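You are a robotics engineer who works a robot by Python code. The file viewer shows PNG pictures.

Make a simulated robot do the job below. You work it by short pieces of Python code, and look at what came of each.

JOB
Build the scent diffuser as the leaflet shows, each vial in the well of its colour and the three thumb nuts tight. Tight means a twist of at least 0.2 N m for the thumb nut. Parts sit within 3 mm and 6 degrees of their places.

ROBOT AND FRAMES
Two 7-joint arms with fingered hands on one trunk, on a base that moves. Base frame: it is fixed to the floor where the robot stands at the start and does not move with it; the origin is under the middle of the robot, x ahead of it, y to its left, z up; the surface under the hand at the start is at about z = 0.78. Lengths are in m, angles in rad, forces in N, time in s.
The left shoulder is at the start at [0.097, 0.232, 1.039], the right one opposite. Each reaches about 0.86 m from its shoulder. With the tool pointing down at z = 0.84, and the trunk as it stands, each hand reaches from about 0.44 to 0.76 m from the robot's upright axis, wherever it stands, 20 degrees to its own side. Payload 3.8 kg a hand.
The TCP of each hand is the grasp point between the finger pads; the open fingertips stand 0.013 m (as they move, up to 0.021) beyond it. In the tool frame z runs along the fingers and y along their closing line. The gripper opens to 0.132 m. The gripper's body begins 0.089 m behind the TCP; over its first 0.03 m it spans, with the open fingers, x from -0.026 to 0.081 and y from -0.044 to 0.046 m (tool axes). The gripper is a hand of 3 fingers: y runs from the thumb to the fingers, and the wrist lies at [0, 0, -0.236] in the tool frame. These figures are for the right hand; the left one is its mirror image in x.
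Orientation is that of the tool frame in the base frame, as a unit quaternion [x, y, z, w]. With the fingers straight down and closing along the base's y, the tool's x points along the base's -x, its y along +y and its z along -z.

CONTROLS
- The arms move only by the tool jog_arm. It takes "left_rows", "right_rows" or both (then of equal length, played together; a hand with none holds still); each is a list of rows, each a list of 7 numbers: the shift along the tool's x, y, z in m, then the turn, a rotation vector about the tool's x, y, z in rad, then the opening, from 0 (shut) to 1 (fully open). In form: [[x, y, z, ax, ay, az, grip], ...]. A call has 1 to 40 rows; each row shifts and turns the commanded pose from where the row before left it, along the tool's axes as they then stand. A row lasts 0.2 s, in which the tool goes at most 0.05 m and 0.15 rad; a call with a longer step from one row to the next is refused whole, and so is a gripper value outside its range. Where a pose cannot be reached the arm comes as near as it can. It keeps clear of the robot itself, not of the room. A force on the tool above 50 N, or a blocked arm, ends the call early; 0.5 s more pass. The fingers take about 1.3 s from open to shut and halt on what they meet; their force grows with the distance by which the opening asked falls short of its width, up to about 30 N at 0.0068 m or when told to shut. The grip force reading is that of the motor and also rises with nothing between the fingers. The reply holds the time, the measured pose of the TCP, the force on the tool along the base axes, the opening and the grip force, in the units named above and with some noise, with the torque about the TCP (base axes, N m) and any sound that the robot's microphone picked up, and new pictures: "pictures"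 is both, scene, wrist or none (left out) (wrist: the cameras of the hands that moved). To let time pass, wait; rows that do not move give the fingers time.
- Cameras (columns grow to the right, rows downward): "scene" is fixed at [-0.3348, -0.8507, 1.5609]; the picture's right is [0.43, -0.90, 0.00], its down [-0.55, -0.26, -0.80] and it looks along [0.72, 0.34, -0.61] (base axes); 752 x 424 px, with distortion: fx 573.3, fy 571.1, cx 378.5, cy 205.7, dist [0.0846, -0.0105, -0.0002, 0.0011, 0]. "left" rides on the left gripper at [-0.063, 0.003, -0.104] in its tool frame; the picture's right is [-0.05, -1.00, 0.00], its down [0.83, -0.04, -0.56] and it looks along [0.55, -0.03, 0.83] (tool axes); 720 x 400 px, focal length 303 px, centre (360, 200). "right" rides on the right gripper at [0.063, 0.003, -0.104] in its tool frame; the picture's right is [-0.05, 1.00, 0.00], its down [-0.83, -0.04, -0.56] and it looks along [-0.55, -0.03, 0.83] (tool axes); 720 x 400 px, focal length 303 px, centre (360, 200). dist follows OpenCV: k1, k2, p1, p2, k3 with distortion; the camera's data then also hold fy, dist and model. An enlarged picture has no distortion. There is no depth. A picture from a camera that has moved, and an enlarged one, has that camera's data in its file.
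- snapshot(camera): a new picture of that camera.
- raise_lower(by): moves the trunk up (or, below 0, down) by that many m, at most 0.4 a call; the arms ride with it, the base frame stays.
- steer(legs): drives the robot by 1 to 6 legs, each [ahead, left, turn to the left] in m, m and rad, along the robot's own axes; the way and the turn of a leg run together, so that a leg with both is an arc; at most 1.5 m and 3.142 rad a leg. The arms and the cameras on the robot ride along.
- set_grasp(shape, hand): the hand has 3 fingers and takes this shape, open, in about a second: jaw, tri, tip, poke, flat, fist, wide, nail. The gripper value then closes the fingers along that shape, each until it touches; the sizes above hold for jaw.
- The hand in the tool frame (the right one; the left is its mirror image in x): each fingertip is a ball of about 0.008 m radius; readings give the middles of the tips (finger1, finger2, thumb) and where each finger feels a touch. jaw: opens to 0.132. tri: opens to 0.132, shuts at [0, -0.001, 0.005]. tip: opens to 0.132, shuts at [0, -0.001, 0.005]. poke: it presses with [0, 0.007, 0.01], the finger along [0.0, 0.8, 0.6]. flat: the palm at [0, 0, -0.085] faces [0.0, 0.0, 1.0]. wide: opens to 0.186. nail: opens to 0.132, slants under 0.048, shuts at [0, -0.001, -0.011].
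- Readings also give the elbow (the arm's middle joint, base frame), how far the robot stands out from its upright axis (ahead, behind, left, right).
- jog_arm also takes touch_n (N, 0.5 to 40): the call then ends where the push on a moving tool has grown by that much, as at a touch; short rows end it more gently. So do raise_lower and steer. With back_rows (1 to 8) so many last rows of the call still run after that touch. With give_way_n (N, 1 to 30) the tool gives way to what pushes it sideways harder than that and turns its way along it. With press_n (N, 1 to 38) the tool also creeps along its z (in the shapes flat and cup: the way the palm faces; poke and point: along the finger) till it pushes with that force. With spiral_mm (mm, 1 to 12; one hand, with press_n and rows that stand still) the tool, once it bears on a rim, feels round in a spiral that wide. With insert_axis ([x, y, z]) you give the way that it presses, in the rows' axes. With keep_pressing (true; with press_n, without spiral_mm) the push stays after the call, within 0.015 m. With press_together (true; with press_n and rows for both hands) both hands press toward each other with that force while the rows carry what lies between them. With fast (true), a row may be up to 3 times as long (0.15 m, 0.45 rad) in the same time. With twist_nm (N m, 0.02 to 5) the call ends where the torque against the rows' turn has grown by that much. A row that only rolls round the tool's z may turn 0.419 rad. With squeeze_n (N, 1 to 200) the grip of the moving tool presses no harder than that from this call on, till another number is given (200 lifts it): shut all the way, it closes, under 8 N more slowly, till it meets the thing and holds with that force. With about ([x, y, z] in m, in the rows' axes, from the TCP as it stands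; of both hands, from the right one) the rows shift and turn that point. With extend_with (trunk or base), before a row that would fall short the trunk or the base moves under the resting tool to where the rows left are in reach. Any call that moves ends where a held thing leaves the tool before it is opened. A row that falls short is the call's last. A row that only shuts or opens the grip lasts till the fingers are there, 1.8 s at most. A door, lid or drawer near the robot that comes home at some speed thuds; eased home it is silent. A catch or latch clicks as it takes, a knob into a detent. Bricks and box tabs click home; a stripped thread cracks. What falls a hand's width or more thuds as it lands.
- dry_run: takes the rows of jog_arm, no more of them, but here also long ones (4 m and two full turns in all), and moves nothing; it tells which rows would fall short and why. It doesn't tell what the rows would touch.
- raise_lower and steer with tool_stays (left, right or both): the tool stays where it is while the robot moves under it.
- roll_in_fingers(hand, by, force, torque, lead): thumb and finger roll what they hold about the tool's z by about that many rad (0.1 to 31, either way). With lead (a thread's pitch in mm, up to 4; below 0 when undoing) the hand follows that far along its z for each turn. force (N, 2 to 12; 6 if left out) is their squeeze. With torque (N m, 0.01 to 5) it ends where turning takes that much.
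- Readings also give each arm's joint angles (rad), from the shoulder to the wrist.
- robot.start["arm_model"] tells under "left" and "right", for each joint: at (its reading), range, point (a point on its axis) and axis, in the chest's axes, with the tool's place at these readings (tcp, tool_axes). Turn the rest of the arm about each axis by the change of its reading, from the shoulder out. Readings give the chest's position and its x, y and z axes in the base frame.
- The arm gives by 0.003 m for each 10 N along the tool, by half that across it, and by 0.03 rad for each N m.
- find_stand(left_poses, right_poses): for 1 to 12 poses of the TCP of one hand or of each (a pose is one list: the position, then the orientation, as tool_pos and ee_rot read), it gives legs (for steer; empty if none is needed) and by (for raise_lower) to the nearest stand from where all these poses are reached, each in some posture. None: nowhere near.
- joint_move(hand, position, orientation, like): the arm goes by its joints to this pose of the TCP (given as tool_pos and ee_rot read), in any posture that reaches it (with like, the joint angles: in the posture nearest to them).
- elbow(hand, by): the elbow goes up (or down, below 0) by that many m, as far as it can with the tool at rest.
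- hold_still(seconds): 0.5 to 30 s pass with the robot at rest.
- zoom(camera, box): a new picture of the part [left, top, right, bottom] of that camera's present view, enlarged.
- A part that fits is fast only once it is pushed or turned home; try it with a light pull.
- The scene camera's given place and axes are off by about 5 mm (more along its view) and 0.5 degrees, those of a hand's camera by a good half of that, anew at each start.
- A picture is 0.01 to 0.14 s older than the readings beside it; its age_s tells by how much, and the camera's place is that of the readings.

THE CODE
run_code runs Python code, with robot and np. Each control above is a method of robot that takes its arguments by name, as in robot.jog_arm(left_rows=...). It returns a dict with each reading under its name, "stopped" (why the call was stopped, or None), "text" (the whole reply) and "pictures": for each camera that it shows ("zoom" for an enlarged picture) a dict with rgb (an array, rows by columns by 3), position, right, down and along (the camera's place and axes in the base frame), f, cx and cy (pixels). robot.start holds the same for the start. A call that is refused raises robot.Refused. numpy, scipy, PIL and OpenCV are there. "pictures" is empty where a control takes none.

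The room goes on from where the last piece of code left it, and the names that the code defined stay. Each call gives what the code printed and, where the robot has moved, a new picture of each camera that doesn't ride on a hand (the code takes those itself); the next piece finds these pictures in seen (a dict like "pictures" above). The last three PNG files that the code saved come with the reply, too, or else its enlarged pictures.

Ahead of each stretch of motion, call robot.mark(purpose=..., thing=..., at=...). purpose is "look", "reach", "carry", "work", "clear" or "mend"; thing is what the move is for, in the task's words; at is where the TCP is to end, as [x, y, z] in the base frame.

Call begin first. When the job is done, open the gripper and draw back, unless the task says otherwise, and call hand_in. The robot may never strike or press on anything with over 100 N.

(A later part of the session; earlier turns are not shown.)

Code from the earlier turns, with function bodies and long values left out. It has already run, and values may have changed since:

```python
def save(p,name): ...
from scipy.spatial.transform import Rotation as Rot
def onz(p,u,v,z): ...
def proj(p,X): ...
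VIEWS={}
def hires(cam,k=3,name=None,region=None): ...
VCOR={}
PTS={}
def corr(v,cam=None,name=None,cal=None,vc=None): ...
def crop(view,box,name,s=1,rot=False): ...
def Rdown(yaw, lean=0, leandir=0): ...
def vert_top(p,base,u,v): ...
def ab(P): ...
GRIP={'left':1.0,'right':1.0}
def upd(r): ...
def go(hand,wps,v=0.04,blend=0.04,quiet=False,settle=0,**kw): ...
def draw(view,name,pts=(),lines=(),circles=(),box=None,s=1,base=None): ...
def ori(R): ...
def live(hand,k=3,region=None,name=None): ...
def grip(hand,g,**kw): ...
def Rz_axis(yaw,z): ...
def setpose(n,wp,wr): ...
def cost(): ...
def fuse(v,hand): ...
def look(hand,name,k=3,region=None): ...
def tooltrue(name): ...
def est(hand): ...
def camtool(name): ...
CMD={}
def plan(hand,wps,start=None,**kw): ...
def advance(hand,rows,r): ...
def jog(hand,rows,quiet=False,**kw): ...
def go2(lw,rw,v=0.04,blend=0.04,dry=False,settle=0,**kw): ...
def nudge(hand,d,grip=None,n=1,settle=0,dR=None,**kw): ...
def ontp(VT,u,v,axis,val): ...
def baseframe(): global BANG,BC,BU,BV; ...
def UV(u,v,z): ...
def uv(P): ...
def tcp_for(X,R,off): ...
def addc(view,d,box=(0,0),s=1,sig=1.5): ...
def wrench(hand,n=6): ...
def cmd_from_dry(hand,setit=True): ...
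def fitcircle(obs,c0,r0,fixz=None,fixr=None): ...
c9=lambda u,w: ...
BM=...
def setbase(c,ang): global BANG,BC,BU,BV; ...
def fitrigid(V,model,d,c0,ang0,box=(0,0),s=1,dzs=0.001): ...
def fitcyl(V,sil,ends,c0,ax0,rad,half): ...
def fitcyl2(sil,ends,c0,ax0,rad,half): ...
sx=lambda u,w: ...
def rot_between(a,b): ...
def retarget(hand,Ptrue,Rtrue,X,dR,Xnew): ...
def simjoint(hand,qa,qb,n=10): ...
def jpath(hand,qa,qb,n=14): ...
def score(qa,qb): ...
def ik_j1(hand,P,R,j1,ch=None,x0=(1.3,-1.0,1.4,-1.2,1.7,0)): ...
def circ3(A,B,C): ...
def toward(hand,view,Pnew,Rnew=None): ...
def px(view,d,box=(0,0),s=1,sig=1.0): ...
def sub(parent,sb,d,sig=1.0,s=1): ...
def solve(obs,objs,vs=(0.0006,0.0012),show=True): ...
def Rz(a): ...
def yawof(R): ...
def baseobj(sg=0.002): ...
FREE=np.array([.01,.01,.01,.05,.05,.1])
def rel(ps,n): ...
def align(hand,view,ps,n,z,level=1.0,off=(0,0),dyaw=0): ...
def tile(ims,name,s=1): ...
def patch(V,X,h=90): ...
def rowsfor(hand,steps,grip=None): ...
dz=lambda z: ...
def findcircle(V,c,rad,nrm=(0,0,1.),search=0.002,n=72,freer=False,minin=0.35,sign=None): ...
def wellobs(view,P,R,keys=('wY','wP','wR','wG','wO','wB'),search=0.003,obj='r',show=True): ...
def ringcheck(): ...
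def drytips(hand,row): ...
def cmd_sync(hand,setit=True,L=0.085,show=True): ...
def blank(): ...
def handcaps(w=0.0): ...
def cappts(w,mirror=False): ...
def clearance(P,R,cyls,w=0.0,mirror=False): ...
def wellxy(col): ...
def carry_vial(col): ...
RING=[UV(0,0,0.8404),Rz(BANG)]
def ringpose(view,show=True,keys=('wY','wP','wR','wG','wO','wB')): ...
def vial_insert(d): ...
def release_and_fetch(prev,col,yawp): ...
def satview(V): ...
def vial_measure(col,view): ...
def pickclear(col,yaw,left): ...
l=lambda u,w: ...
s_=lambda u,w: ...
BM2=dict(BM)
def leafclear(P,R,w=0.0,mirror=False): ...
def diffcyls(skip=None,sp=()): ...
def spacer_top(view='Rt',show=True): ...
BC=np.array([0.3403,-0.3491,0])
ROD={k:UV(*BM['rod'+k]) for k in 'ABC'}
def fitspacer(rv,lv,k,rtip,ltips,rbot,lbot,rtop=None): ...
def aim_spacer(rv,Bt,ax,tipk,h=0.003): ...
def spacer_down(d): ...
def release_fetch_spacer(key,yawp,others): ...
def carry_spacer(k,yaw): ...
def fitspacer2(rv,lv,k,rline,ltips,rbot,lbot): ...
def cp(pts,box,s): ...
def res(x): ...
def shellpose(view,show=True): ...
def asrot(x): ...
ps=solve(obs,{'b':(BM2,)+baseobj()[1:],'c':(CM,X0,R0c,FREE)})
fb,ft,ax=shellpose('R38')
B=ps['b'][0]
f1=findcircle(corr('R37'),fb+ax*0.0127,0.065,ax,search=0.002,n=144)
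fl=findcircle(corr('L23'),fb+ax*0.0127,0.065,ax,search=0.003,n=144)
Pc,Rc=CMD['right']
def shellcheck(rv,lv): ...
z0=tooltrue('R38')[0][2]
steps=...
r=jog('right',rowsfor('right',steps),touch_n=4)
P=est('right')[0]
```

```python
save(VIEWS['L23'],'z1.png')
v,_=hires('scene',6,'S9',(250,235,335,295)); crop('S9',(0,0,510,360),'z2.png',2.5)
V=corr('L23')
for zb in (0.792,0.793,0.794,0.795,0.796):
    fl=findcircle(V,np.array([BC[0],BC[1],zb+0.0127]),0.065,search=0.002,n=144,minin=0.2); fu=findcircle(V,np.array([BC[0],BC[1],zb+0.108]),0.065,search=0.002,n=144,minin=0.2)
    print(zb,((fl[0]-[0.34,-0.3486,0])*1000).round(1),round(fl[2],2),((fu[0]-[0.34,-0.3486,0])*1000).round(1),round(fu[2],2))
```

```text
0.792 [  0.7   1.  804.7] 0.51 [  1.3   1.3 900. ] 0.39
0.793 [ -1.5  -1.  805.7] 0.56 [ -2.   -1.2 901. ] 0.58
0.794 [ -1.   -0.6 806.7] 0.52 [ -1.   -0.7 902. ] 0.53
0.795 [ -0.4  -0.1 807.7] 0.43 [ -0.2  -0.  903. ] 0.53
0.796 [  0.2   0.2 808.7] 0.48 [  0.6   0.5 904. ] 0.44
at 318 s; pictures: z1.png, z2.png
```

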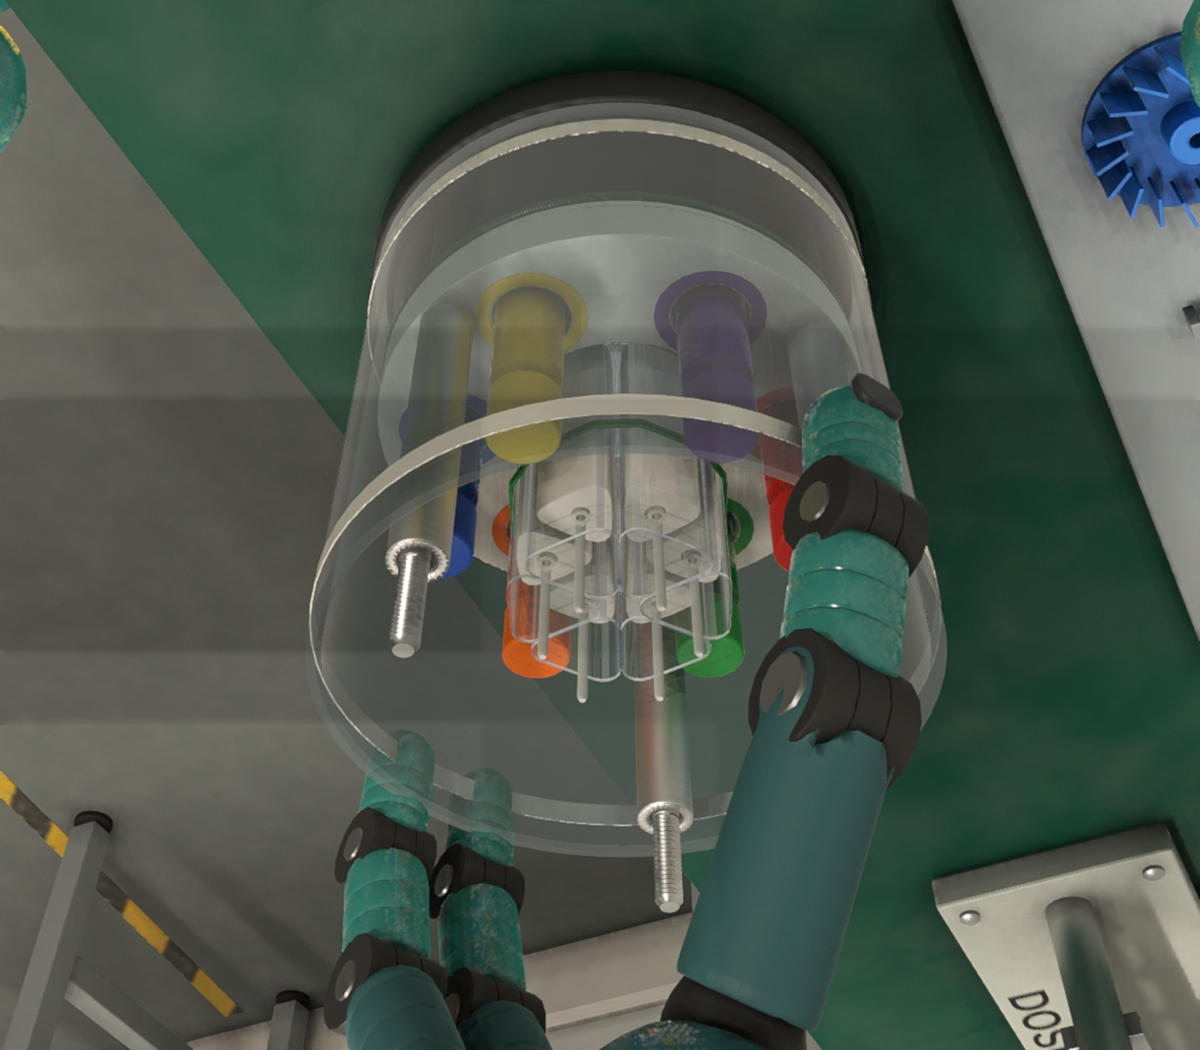

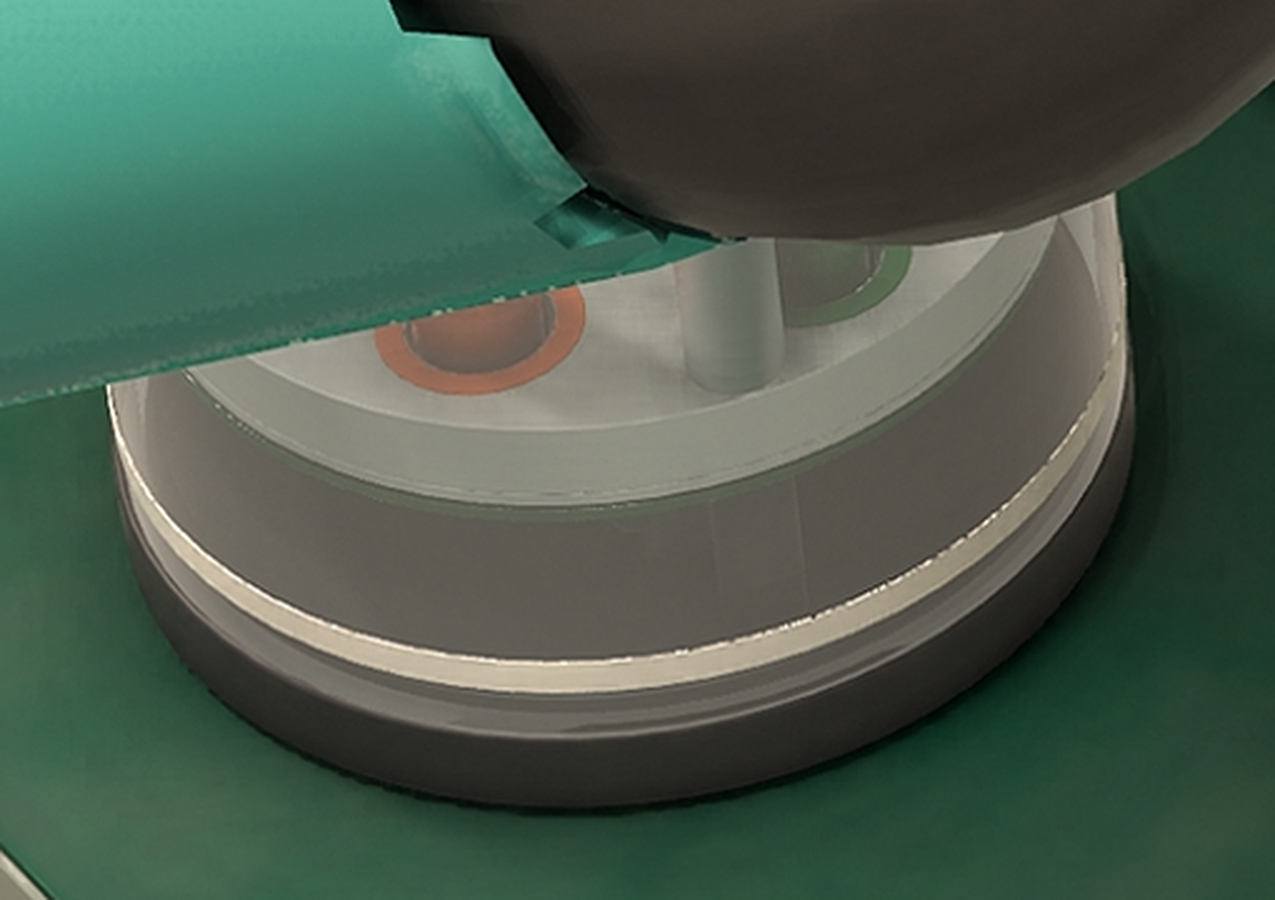

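```python
BC=np.array([0.3401,-0.3486,0]); setbase(BC,-17.75); ROD={k:UV(*BM['rod'+k]) for k in 'ABC'}
cmd_sync('right'); Pc,Rc=CMD['right']
Pw=np.array([0.455,-0.53,1.01])
robot.mark(purpose='clear',thing='clear shell',at=Pw.tolist())
jog('right',[[0]*6+[0.76]],quiet=True,squeeze_n=200)
r=go('right',[(Pc+[0,0,0.02],None,None,0.015),(np.array([Pc[0],Pc[1],0.985]),Rdown(187),None),(Pw,Rdown(212),0.7)],blend=[0,0.025],settle=0)
r=upd(robot.set_grasp(shape='tip',hand='right')); GRIP['right']=1.0; print(r['right_fingertips'])
v,_=hires('scene',6,'S10',(255,135,345,200)); crop('S10',(0,0,540,390),'z1.png',2.5)
v=look('right','R39',5,(260,200,480,400)); save(v,'z2.png')
```

```text
cmd [ 0.3394 -0.3493  0.9048] yaw 185.25 z [ 0.0103 -0.0278 -0.9996] n 13 res 0.26 | was [ 0.3388 -0.3484  0.9049] yaw 185.20 z [ 0.011  -0.0249 -0.9996]
stopped: None | t 322.6
 right P [ 0.4529 -0.5301  1.0101] yaw 211.8 zaxis [-0.001 -0.002 -1.   ] F [0.0, -0.1, 0.1] T [0.02, 0.0, -0.05] gap 0.1304 gf 0.1 q [2.32, 1.21, -1.35, 1.12, -1.36, 1.9, -0.5]
 note: right joints allow a turn about the tool's z of: [3.491, -2.443]
[[0.0121, 0.074, 0.0065], [-0.0124, 0.0743, 0.0046], [-0.0002, -0.0754, 0.0042]]
at 323 s; pictures: scene, z1.png, z2.png
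```

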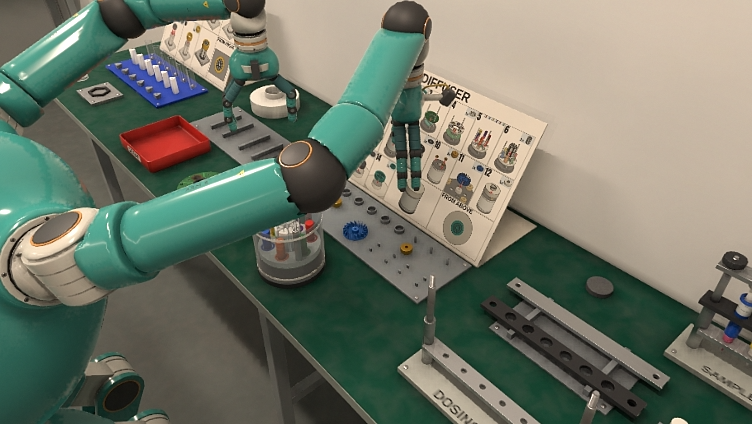

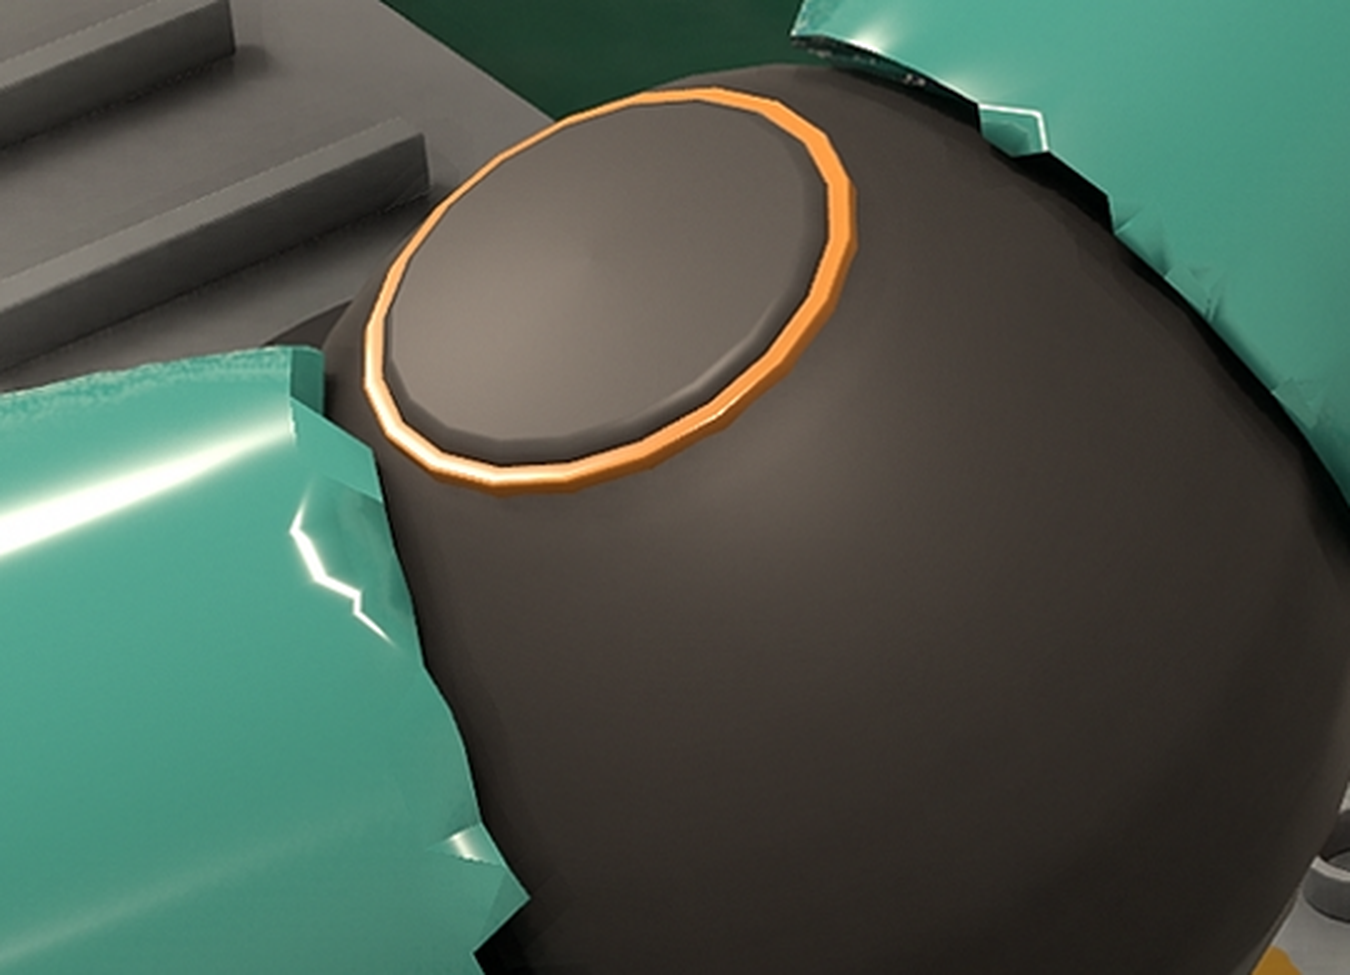

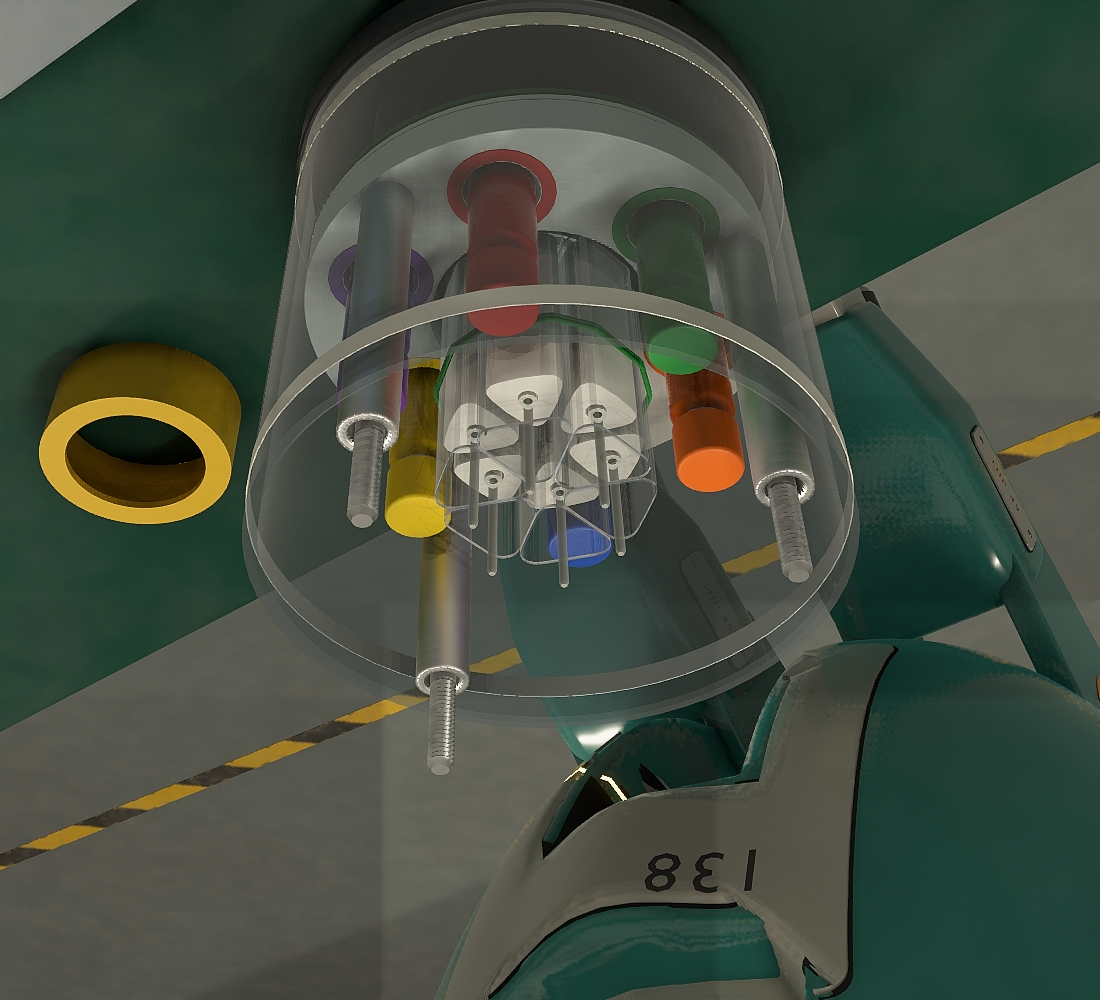

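```python
print(circ3(PTS['tpB'],PTS['tpL'],PTS['tpR']))
TM={'A':np.array([-0.0178,0.0489,0]),'B':np.array([0.052,0,0]),'C':np.array([-0.0178,-0.0489,0])}
A_=np.array([TM[k] for k in 'ABC']); B_=np.array([PTS[k] for k in('tpL','tpB','tpR')])
Rp,rs=Rot.align_vectors(B_-B_.mean(0),A_-A_.mean(0)); TPY=yawof(Rp); TPC=B_.mean(0)-Rz(TPY).apply(A_.mean(0)); print(TPC,TPY,rs,ab(TPC))
Rg=Rdown(TPY+145); Ph=np.array([TPC[0],TPC[1],0.875])
print('leaflet',leafclear(np.array([TPC[0],TPC[1],0.80]),Rg,0.07,True))
robot.mark(purpose='reach',thing='top plate',at=[float(TPC[0]),float(TPC[1]),0.80])
Pc=CMD['left'][0]
r=go('left',[(np.array([Ph[0]-0.01,Ph[1]-0.002,0.95]),Rg,1.0),(Ph,None,None,0.02)],blend=0.06,settle=1)
r=upd(robot.set_grasp(shape='wide',hand='left')); GRIP['left']=1.0
v=look('left','L24',4,(190,0,530,270)); save(v,'z1.png')
```

```text
(array([ 0.6129, -0.1827]), np.float64(-78.44751443047281), np.float64(0.05208745976860222))
[ 0.6129 -0.1828  0.8016] -23.425513548866714 0.00021282092304786577 [0.635  0.0768]
leaflet 0.0121029657362663
stopped: None | t 325.6
 left P [ 0.6149 -0.1812  0.8732] yaw 121.7 zaxis [ 0.001 -0.004 -1.   ] F [0.0, 0.1, 1.1] T [0.0, 0.0, 0.0] gap 0.1321 gf 0.1 q [2.19, 0.74, -1.37, 1.16, -1.42, 1.62, 0.29]
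 note: left joints allow a turn about the tool's z of: [3.142, -2.793]
at 327 s; pictures: scene, z1.png
```

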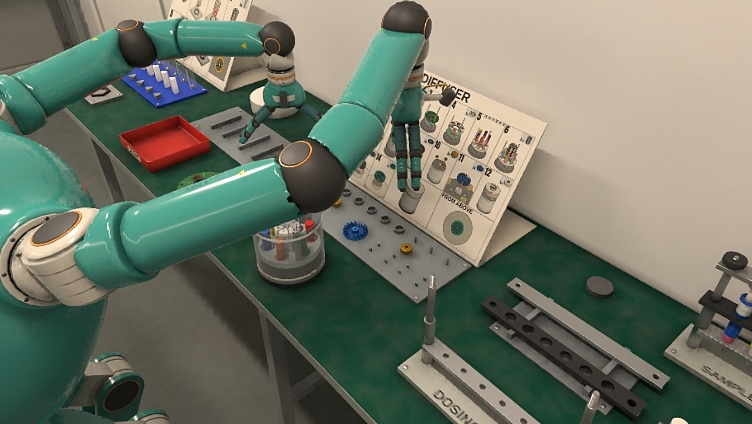

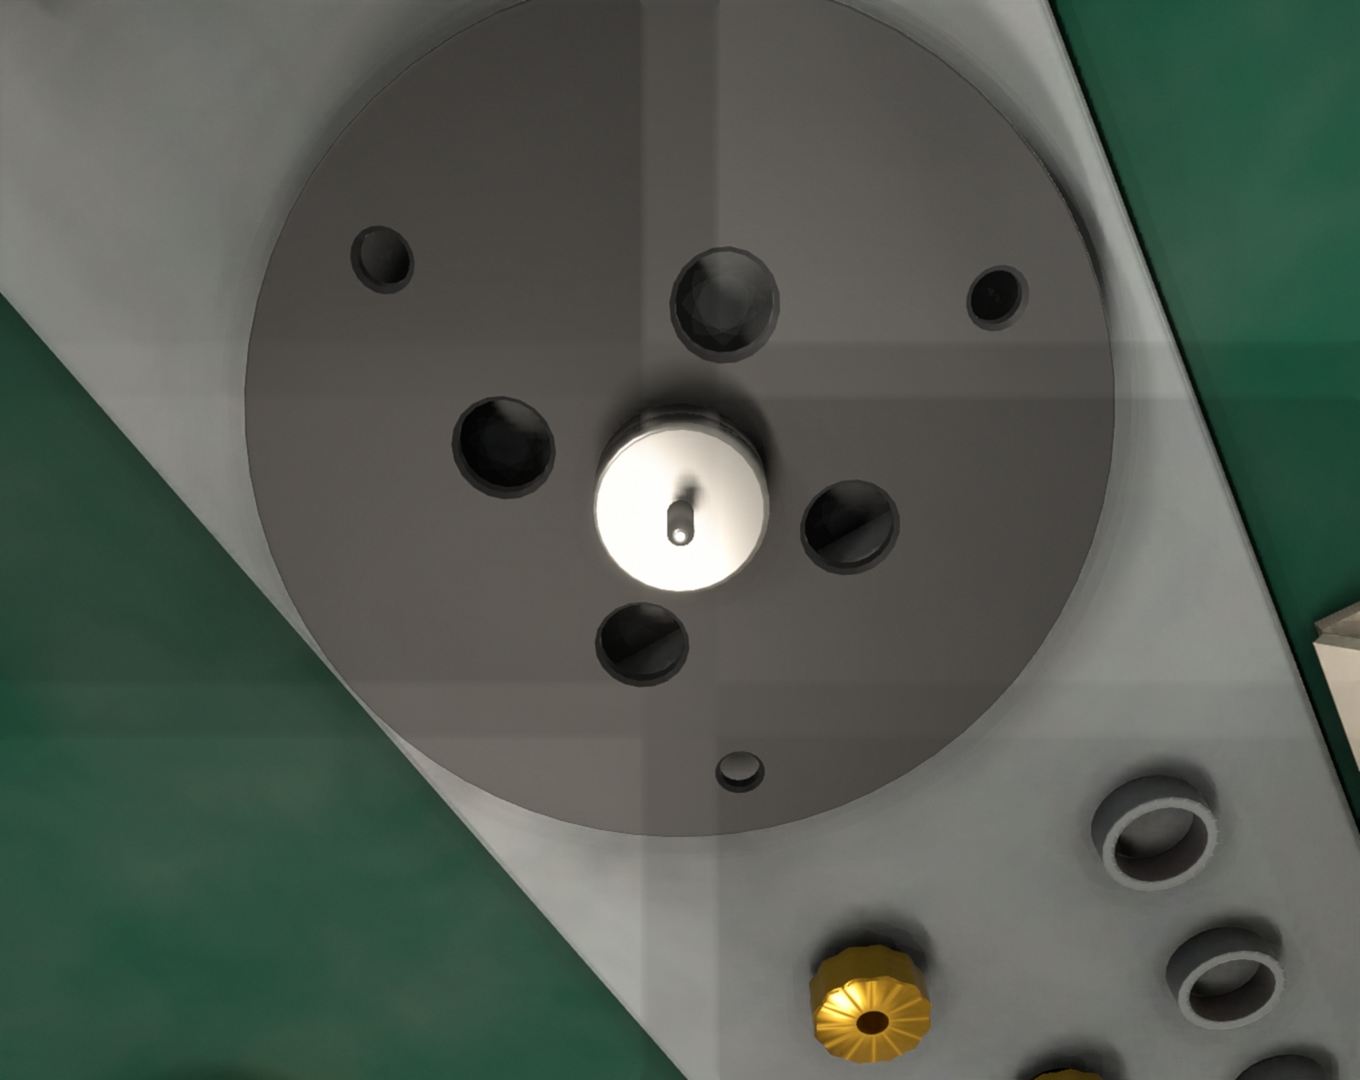

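```python
V=corr('L24')
f=findcircle(V,TPC,0.0635,search=0.004,n=144,freer=True); print('rim',f)
for k in 'ABC':
    g=findcircle(V,TPC+Rz(TPY).apply(TM[k]),0.0045,search=0.002,freer=True); print(k,g[0]-(TPC+Rz(TPY).apply(TM[k])),g[1:],proj(V,g[0]))
print('shaft',vert_top(V,np.array([f[0][0],f[0][1],0.80]),680,535),'hub',vert_top(V,np.array([f[0][0],f[0][1],0.80]),681,509))
ims=[]
for nm in VIEWS:
    v=VIEWS[nm]
    try: Vv=corr(nm)
    except Exception: continue
    dv=TPC-Vv['position']; 
    if dv@Vv['along']<=0: continue
    u=proj(Vv,TPC)[0]; H,W=v['rgb'].shape[:2]; sc=Vv['f']/np.linalg.norm(dv)/1000
    if 0<u[0]<W and 0<u[1]<H: print(nm,u.round(),'px/mm %.1f'%sc,'elev %.0f'%np.degrees(np.arcsin(-dv[2]/np.linalg.norm(dv))))
blank()
```

```text
rim (array([ 0.6131, -0.1825,  0.8016]), np.float64(0.06485999382981275), np.float64(0.8194444444444444))
A [0.0003 0.0002 0.    ] (np.float64(0.0043290401349313475), np.float64(1.0)) [[382.0149 259.958 ]]
B [0.0001 0.0003 0.    ] (np.float64(0.003500624312455536), np.float64(0.8611111111111112)) [[996.017  296.9663]]
C [-0.      0.0004  0.    ] (np.float64(0.004318137456742238), np.float64(1.0)) [[739.5675 771.8906]]
shaft [ 0.6131 -0.1825  0.8205] hub [ 0.6132 -0.1826  0.8104]
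R0 [1662.  778.] px/mm 1.9 elev 37
S0 [877. 499.] px/mm 1.2 elev 33
S1 [930. 585.] px/mm 1.7 elev 33
L2 [1866.  361.] px/mm 2.3 elev 47
S2 [770. 385.] px/mm 1.7 elev 33
R5 [ 517. 1041.] px/mm 2.2 elev 20
R11 [1966. 1021.] px/mm 2.4 elev 22
R14 [642. 832.] px/mm 1.4 elev 34
L3 [1864.  359.] px/mm 2.3 elev 47
L4 [1544. 1099.] px/mm 2.5 elev 25
L5 [1555. 1152.] px/mm 2.5 elev 23
L10 [1382.  855.] px/mm 3.7 elev 39
L13 [2105. 1036.] px/mm 1.3 elev 21
R23 [645. 832.] px/mm 1.4 elev 34
R24 [ 831. 1259.] px/mm 4.5 elev 35
R28 [398. 857.] px/mm 1.7 elev 32
S5 [585. 333.] px/mm 0.8 elev 33
R34 [252. 678.] px/mm 1.1 elev 26
R35 [200. 753.] px/mm 1.1 elev 21
R36 [242. 692.] px/mm 1.1 elev 25
S10 [225. 188.] px/mm 2.5 elev 33
L24 [681. 490.] px/mm 6.4 elev 71
at 327 s; pictures: z0.png
```

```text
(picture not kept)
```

```python
TPC=np.array([0.6131,-0.1825,0.8016])
crop('R24',(480,1030,1180,1440),'z1.png',2); crop('R11',(1750,900,2160,1120),'z2.png',3.5); crop('L5',(1330,1030,1780,1200),'z3.png',3.2)
print(VIEWS['R24']['rgb'].shape,VIEWS['R11']['rgb'].shape,VIEWS['L5']['rgb'].shape)
```

```text
(1600, 1440, 3) (1200, 2160, 3) (1200, 2160, 3)
at 327 s; pictures: z1.png, z2.png, z3.png
```

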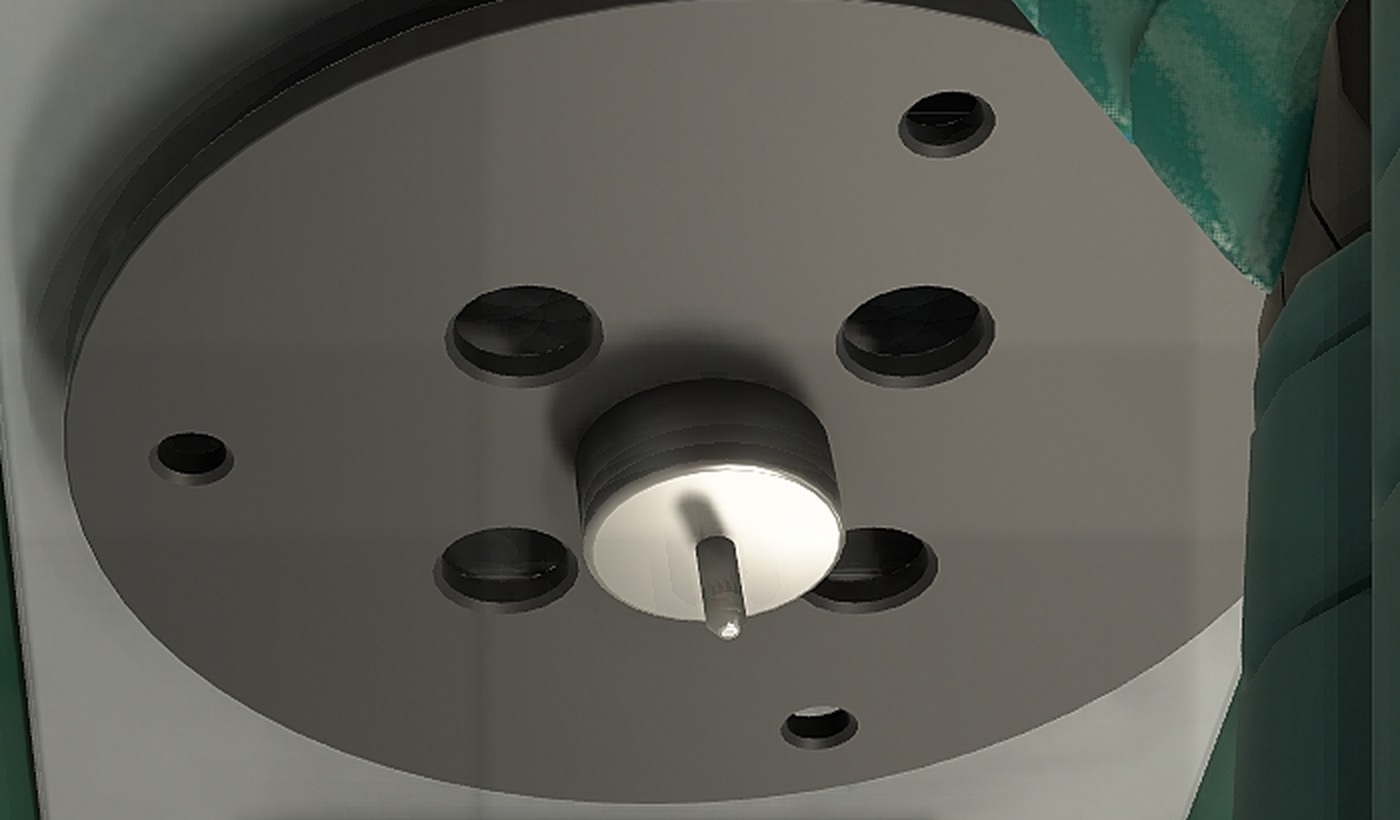

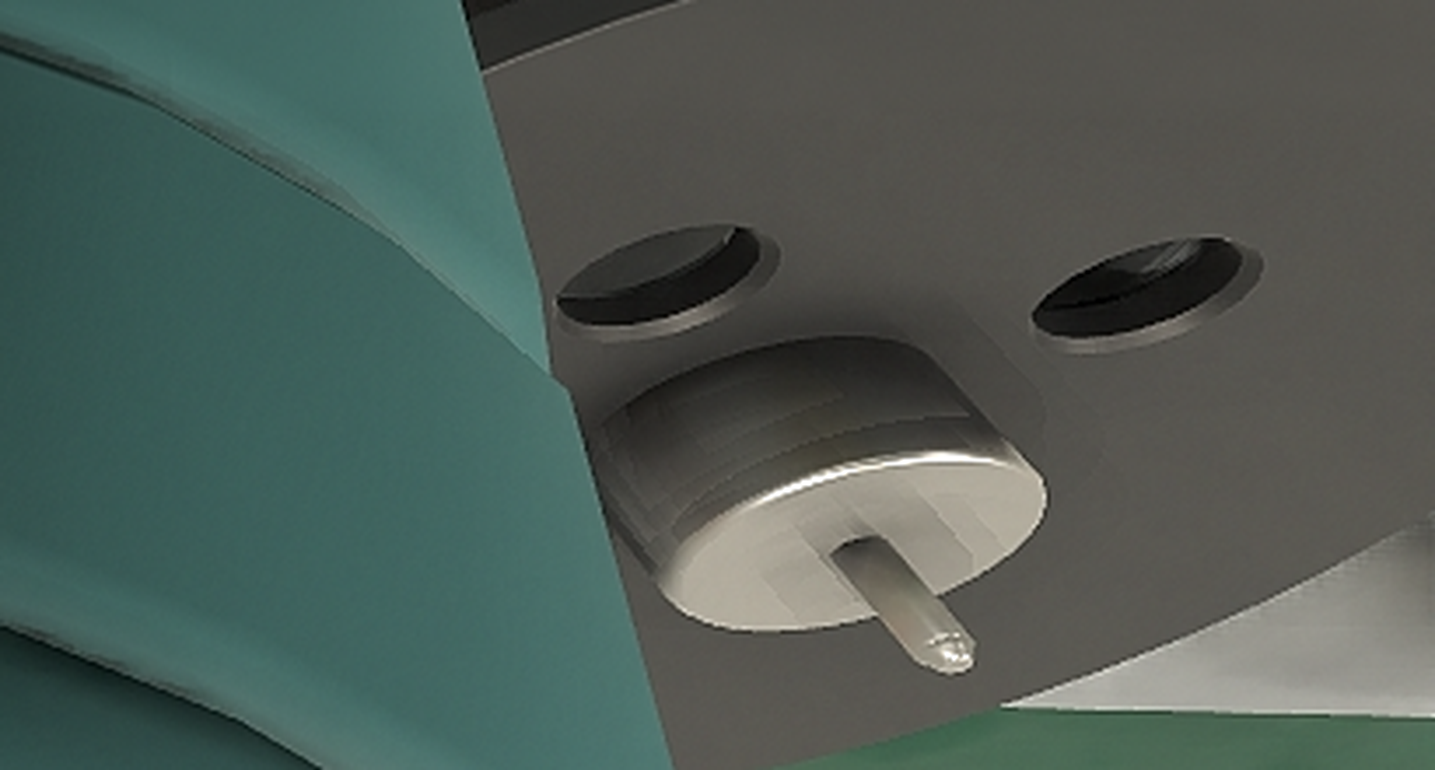

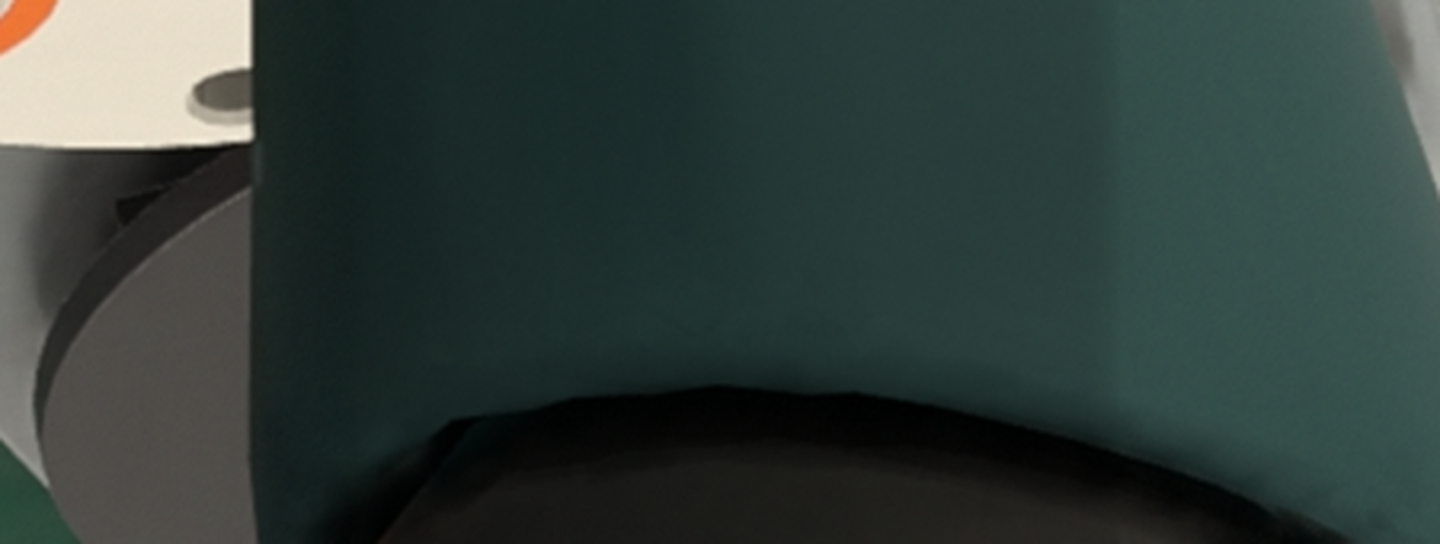

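```python
P,R=tooltrue('L24'); print(P,CMD['left'][0],ab(onz(corr('L24'),1315,640,0.78)))
Rg=CMD['left'][1]; Pg=np.array([TPC[0],TPC[1],0.8005])-Rg.apply([0,-0.0006,0])
r=go('left',[(Pg+[0,0,0.03],None,0.78,0.02),(Pg+[0,0,0.006],None,0.74,0.008),(Pg,None,0.72,0.003)],blend=0,settle=1); print(r['left_fingertips'])
v=look('left','L25',2); P,R=tooltrue('L25'); f=findcircle(corr('L25'),TPC,0.065,search=0.003,n=144); print(P,'plate in tool',R.inv().apply(f[0]-P),f[2]); save(v,'z1.png')
```

```text
[ 0.6149 -0.1807  0.8739] [ 0.6129 -0.1828  0.875 ] [ 0.7152 -0.0152]
stopped: None | t 328.8
 left P [ 0.6145 -0.1813  0.8018] yaw 121.7 zaxis [ 0.001 -0.004 -1.   ] F [0.0, 0.2, -0.4] T [-0.01, 0.01, 0.0] gap 0.1338 gf 0.1 q [2.08, 0.72, -1.4, 1.2, -1.48, 1.51, 0.31]
 note: left joints allow a turn about the tool's z of: [3.316, -2.618]
[[-0.0118, 0.0758, 0.0053], [0.0121, 0.0747, 0.004], [0.0002, -0.0758, 0.0041]]
[ 0.6145 -0.1812  0.8018] plate in tool [ 0.0021 -0.0006  0.0002] 0.8194444444444444
at 329 s; pictures: scene, z1.png
```

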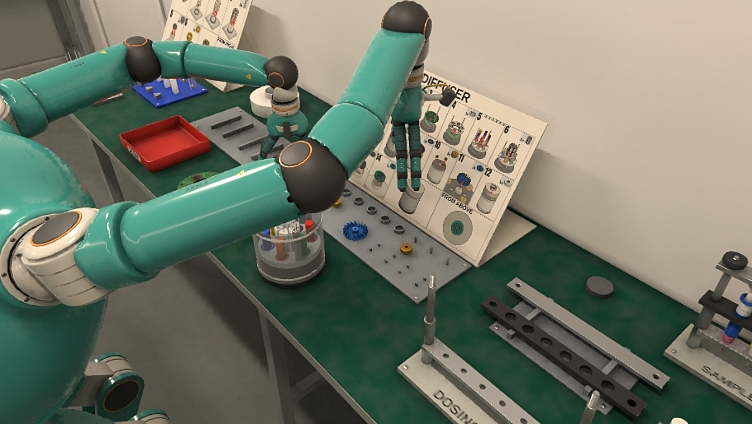

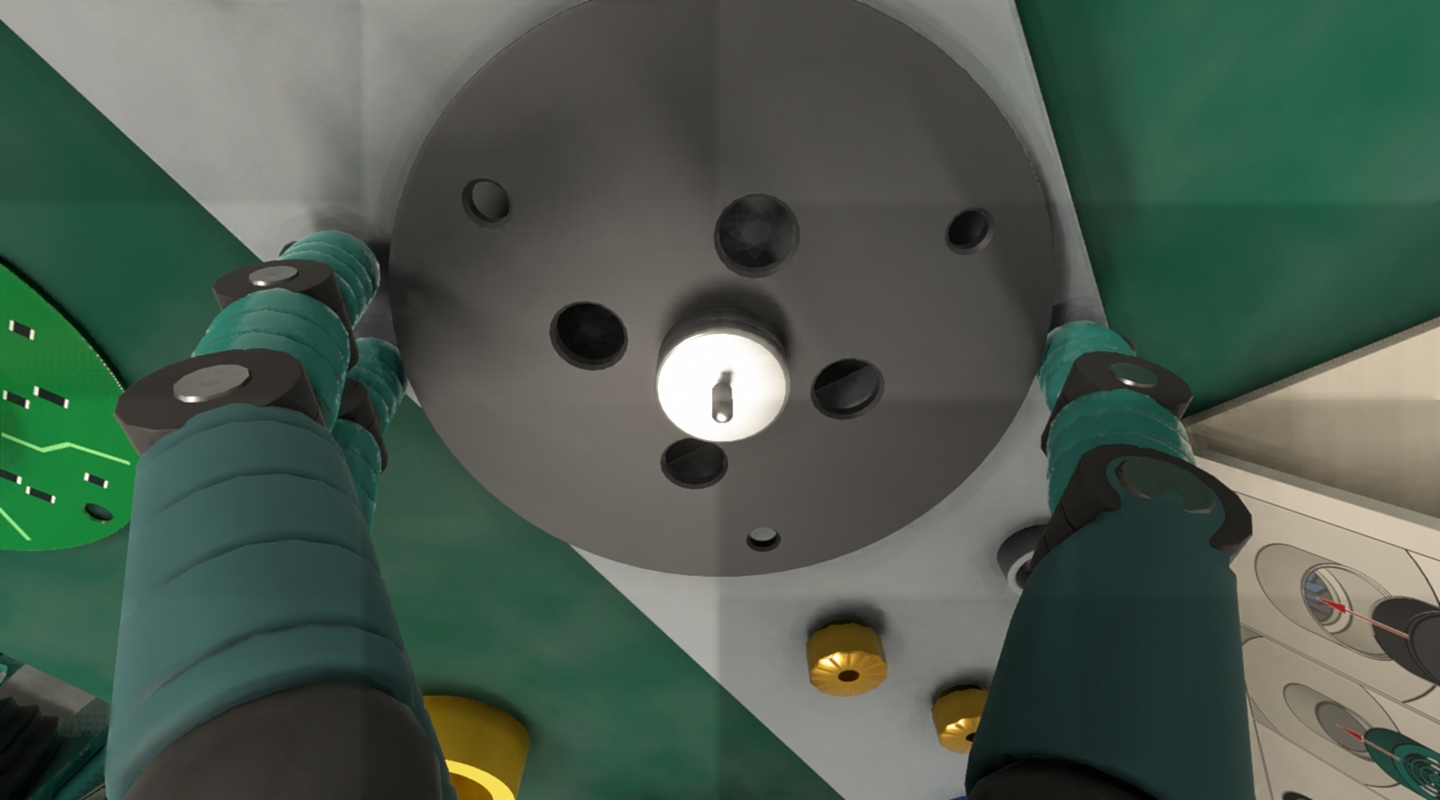

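```python
r=jog('left',[[0.0018,0,0.0016,0,0,0,0.72],[0]*6+[0.72]],quiet=True)
r=jog('left',[[0]*6+[0.58]]*2,squeeze_n=11); print(r['left_fingertips'],r.get('left_touch'))
def platepose(view,P0,R0,extra=(),show=True,sig=FREE):
    V=corr(view); obs=[]
    for k in 'ABC':
        g=findcircle(V,P0+R0.apply(TM[k]),0.00433,R0.apply([0,0,1]),search=0.003)
        if g is not None and g[2]>0.5: u,w=proj(V,g[0])[0]; obs.append((view,'t:'+k,u,w,0.7))
    for k in ('v0','v1','v2','v3'):
        g=findcircle(V,P0+R0.apply(TM[k]),VENTR,R0.apply([0,0,1]),search=0.003)
        if g is not None and g[2]>0.5: u,w=proj(V,g[0])[0]; obs.append((view,'t:'+k,u,w,0.7))
    if show: print([o[1] for o in obs])
    return obs
V=corr('L24')
for i,u in enumerate([(724,304),(503,447),(642,644),(850,527)]):
    g=findcircle(V,onz(V,*u,0.8016),0.008,search=0.002,freer=True); TM['v%d'%i]=Rz(TPY).inv().apply(g[0]-TPC); print(TM['v%d'%i],g[1:]); VENTR=g[1]
TM['shaft']=np.array([0,0,0.0195]); TM['hub']=np.array([0,0,0.009])
v=look('left','L25',2); save(v,'z1.png')
```

```text
stopped: None | t 330.6
 left P [ 0.613  -0.1824  0.8   ] yaw 121.8 zaxis [ 0.004 -0.005 -1.   ] F [0.1, 0.0, 0.5] T [0.0, 0.01, -0.01] gap 0.1262 gf 11.2 q [2.08, 0.72, -1.4, 1.21, -1.48, 1.51, 0.32]
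 note: left joints allow a turn about the tool's z of: [3.316, -2.618]
[[-0.0125, 0.0703, 0.0063], [0.0121, 0.0698, 0.0058], [0.0, -0.0708, 0.0048]] [[-0.0109, 0.0637, -0.0015], [0.01, 0.0643, -0.0009], [-0.0003, -0.0629, -0.001]]
[0.0191 0.019  0.    ] (np.float64(0.007711774497413521), np.float64(1.0))
[-0.0191  0.0191  0.    ] (np.float64(0.007699515082179525), np.float64(1.0))
[-0.0192 -0.0191  0.    ] (np.float64(0.007693592591727596), np.float64(1.0))
[ 0.019  -0.0192  0.    ] (np.float64(0.007702537339045046), np.float64(1.0))
at 331 s; pictures: scene, z1.png
```

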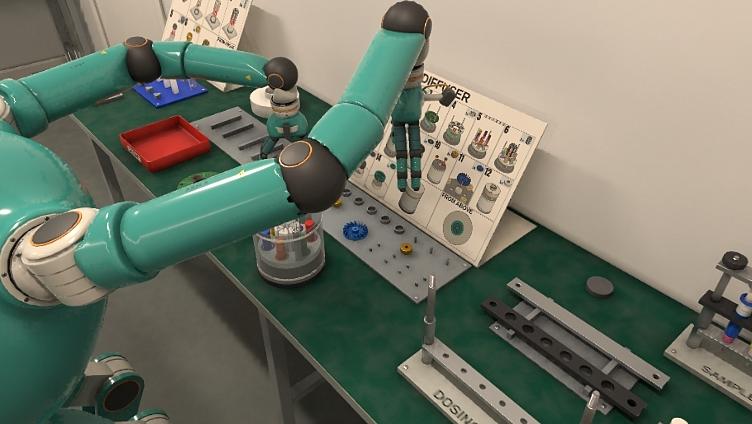

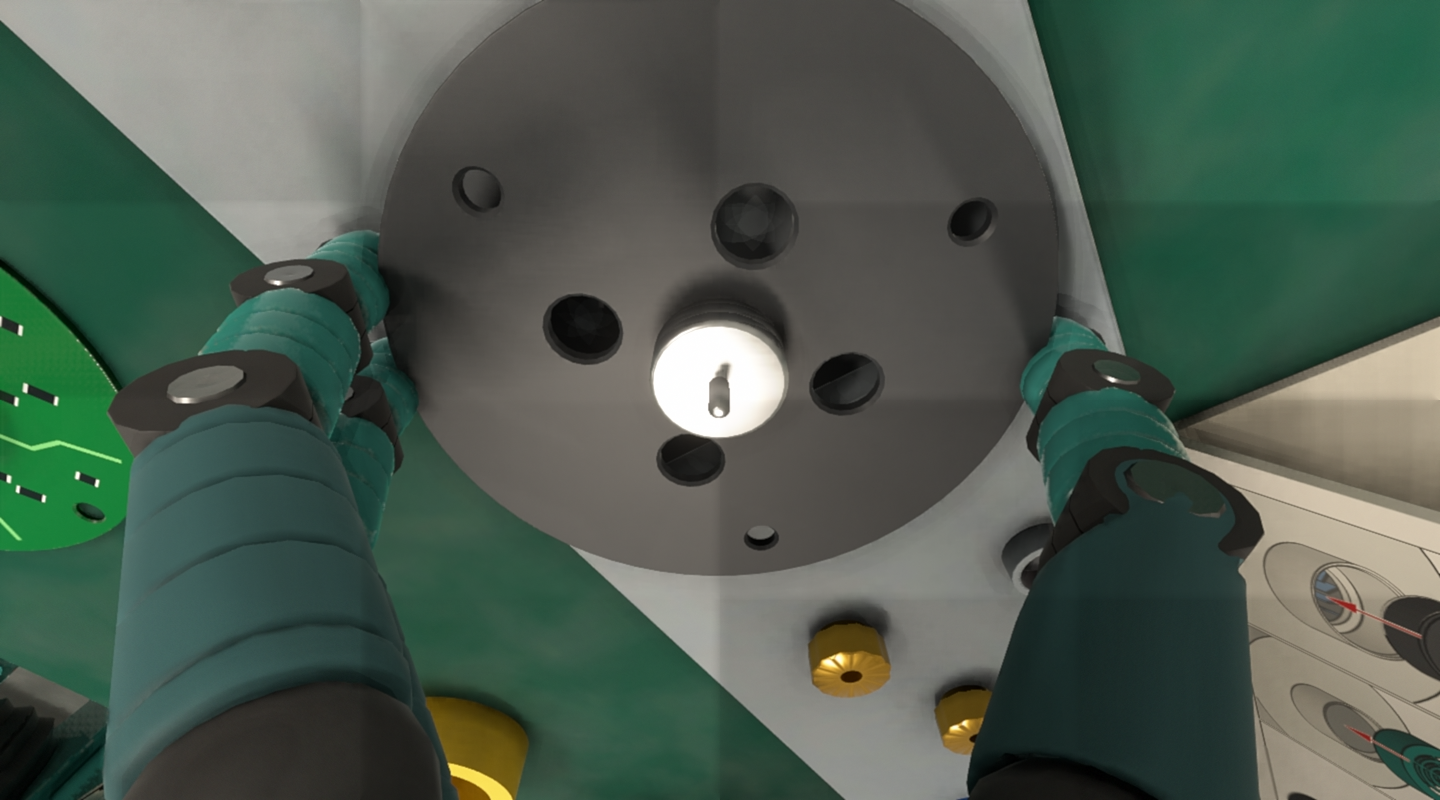

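```python
o=platepose('L25',TPC,Rz(TPY)); ps=solve(o,{'t':(TM,TPC,Rz(TPY),np.array([.003,.003,.0005,.005,.005,.03]))},vs=(1e-4,1e-4)); P,R=tooltrue('L25'); print(R.inv().apply(ps['t'][0]-P))
TOFF=R.inv().apply(ps['t'][0]-P); TROT=R.inv()*ps['t'][1]
Pc,Rc=CMD['left']
robot.mark(purpose='carry',thing='top plate',at=[float(BC[0]),float(BC[1]),0.912])
r=go('left',[(Pc+[0,0,0.008],None,None,0.004),(Pc+[0,0,0.025],None,None,0.012)],blend=0); print(r['left_fingertips'],r.get('left_touch'))
v=look('left','L26',3,(170,0,550,300)); P,R=tooltrue('L26')
o=platepose('L26',P+R.apply(TOFF),R*TROT); ps=solve(o,{'t':(TM,P+R.apply(TOFF),R*TROT,FREE)},vs=(1e-4,1e-4)); print(R.inv().apply(ps['t'][0]-P),np.degrees(ps['t'][1].apply([0,0,1])[:2]),yawof(ps['t'][1])); save(v,'z1.png')
```

```text
['t:A', 't:B', 't:C', 't:v0', 't:v1', 't:v2', 't:v3']
rms 0.56 [] {'L25': [0.0, -0.0, -0.0, 0.0, -0.0, 0.0]}
[-0.0003  0.0001 -0.002 ]
stopped: None | t 331.8
 left P [ 0.6136 -0.1807  0.8246] yaw 121.8 zaxis [ 0.004 -0.005 -1.   ] F [0.6, -0.3, -0.1] T [-0.03, 0.03, 0.0] gap 0.1254 gf 11.3 q [2.11, 0.74, -1.39, 1.21, -1.46, 1.55, 0.32]
 note: left joints allow a turn about the tool's z of: [3.316, -2.618]
[[-0.0125, 0.0703, 0.0063], [0.012, 0.0695, 0.0046], [0.0, -0.0708, 0.0048]] [[-0.0114, 0.0635, -0.0006], [0.0102, 0.0646, -0.0009], [-0.0003, -0.0633, -0.0008]]
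['t:A', 't:B', 't:C', 't:v0', 't:v1', 't:v2', 't:v3']
rms 0.69 [] {'L26': [-0.0, -0.0, -0.0, 0.0, -0.0, -0.0]}
[-0.0003  0.0001 -0.0021] [0.7495 0.6001] -23.625389587676274
at 332 s; pictures: scene, z1.png
```

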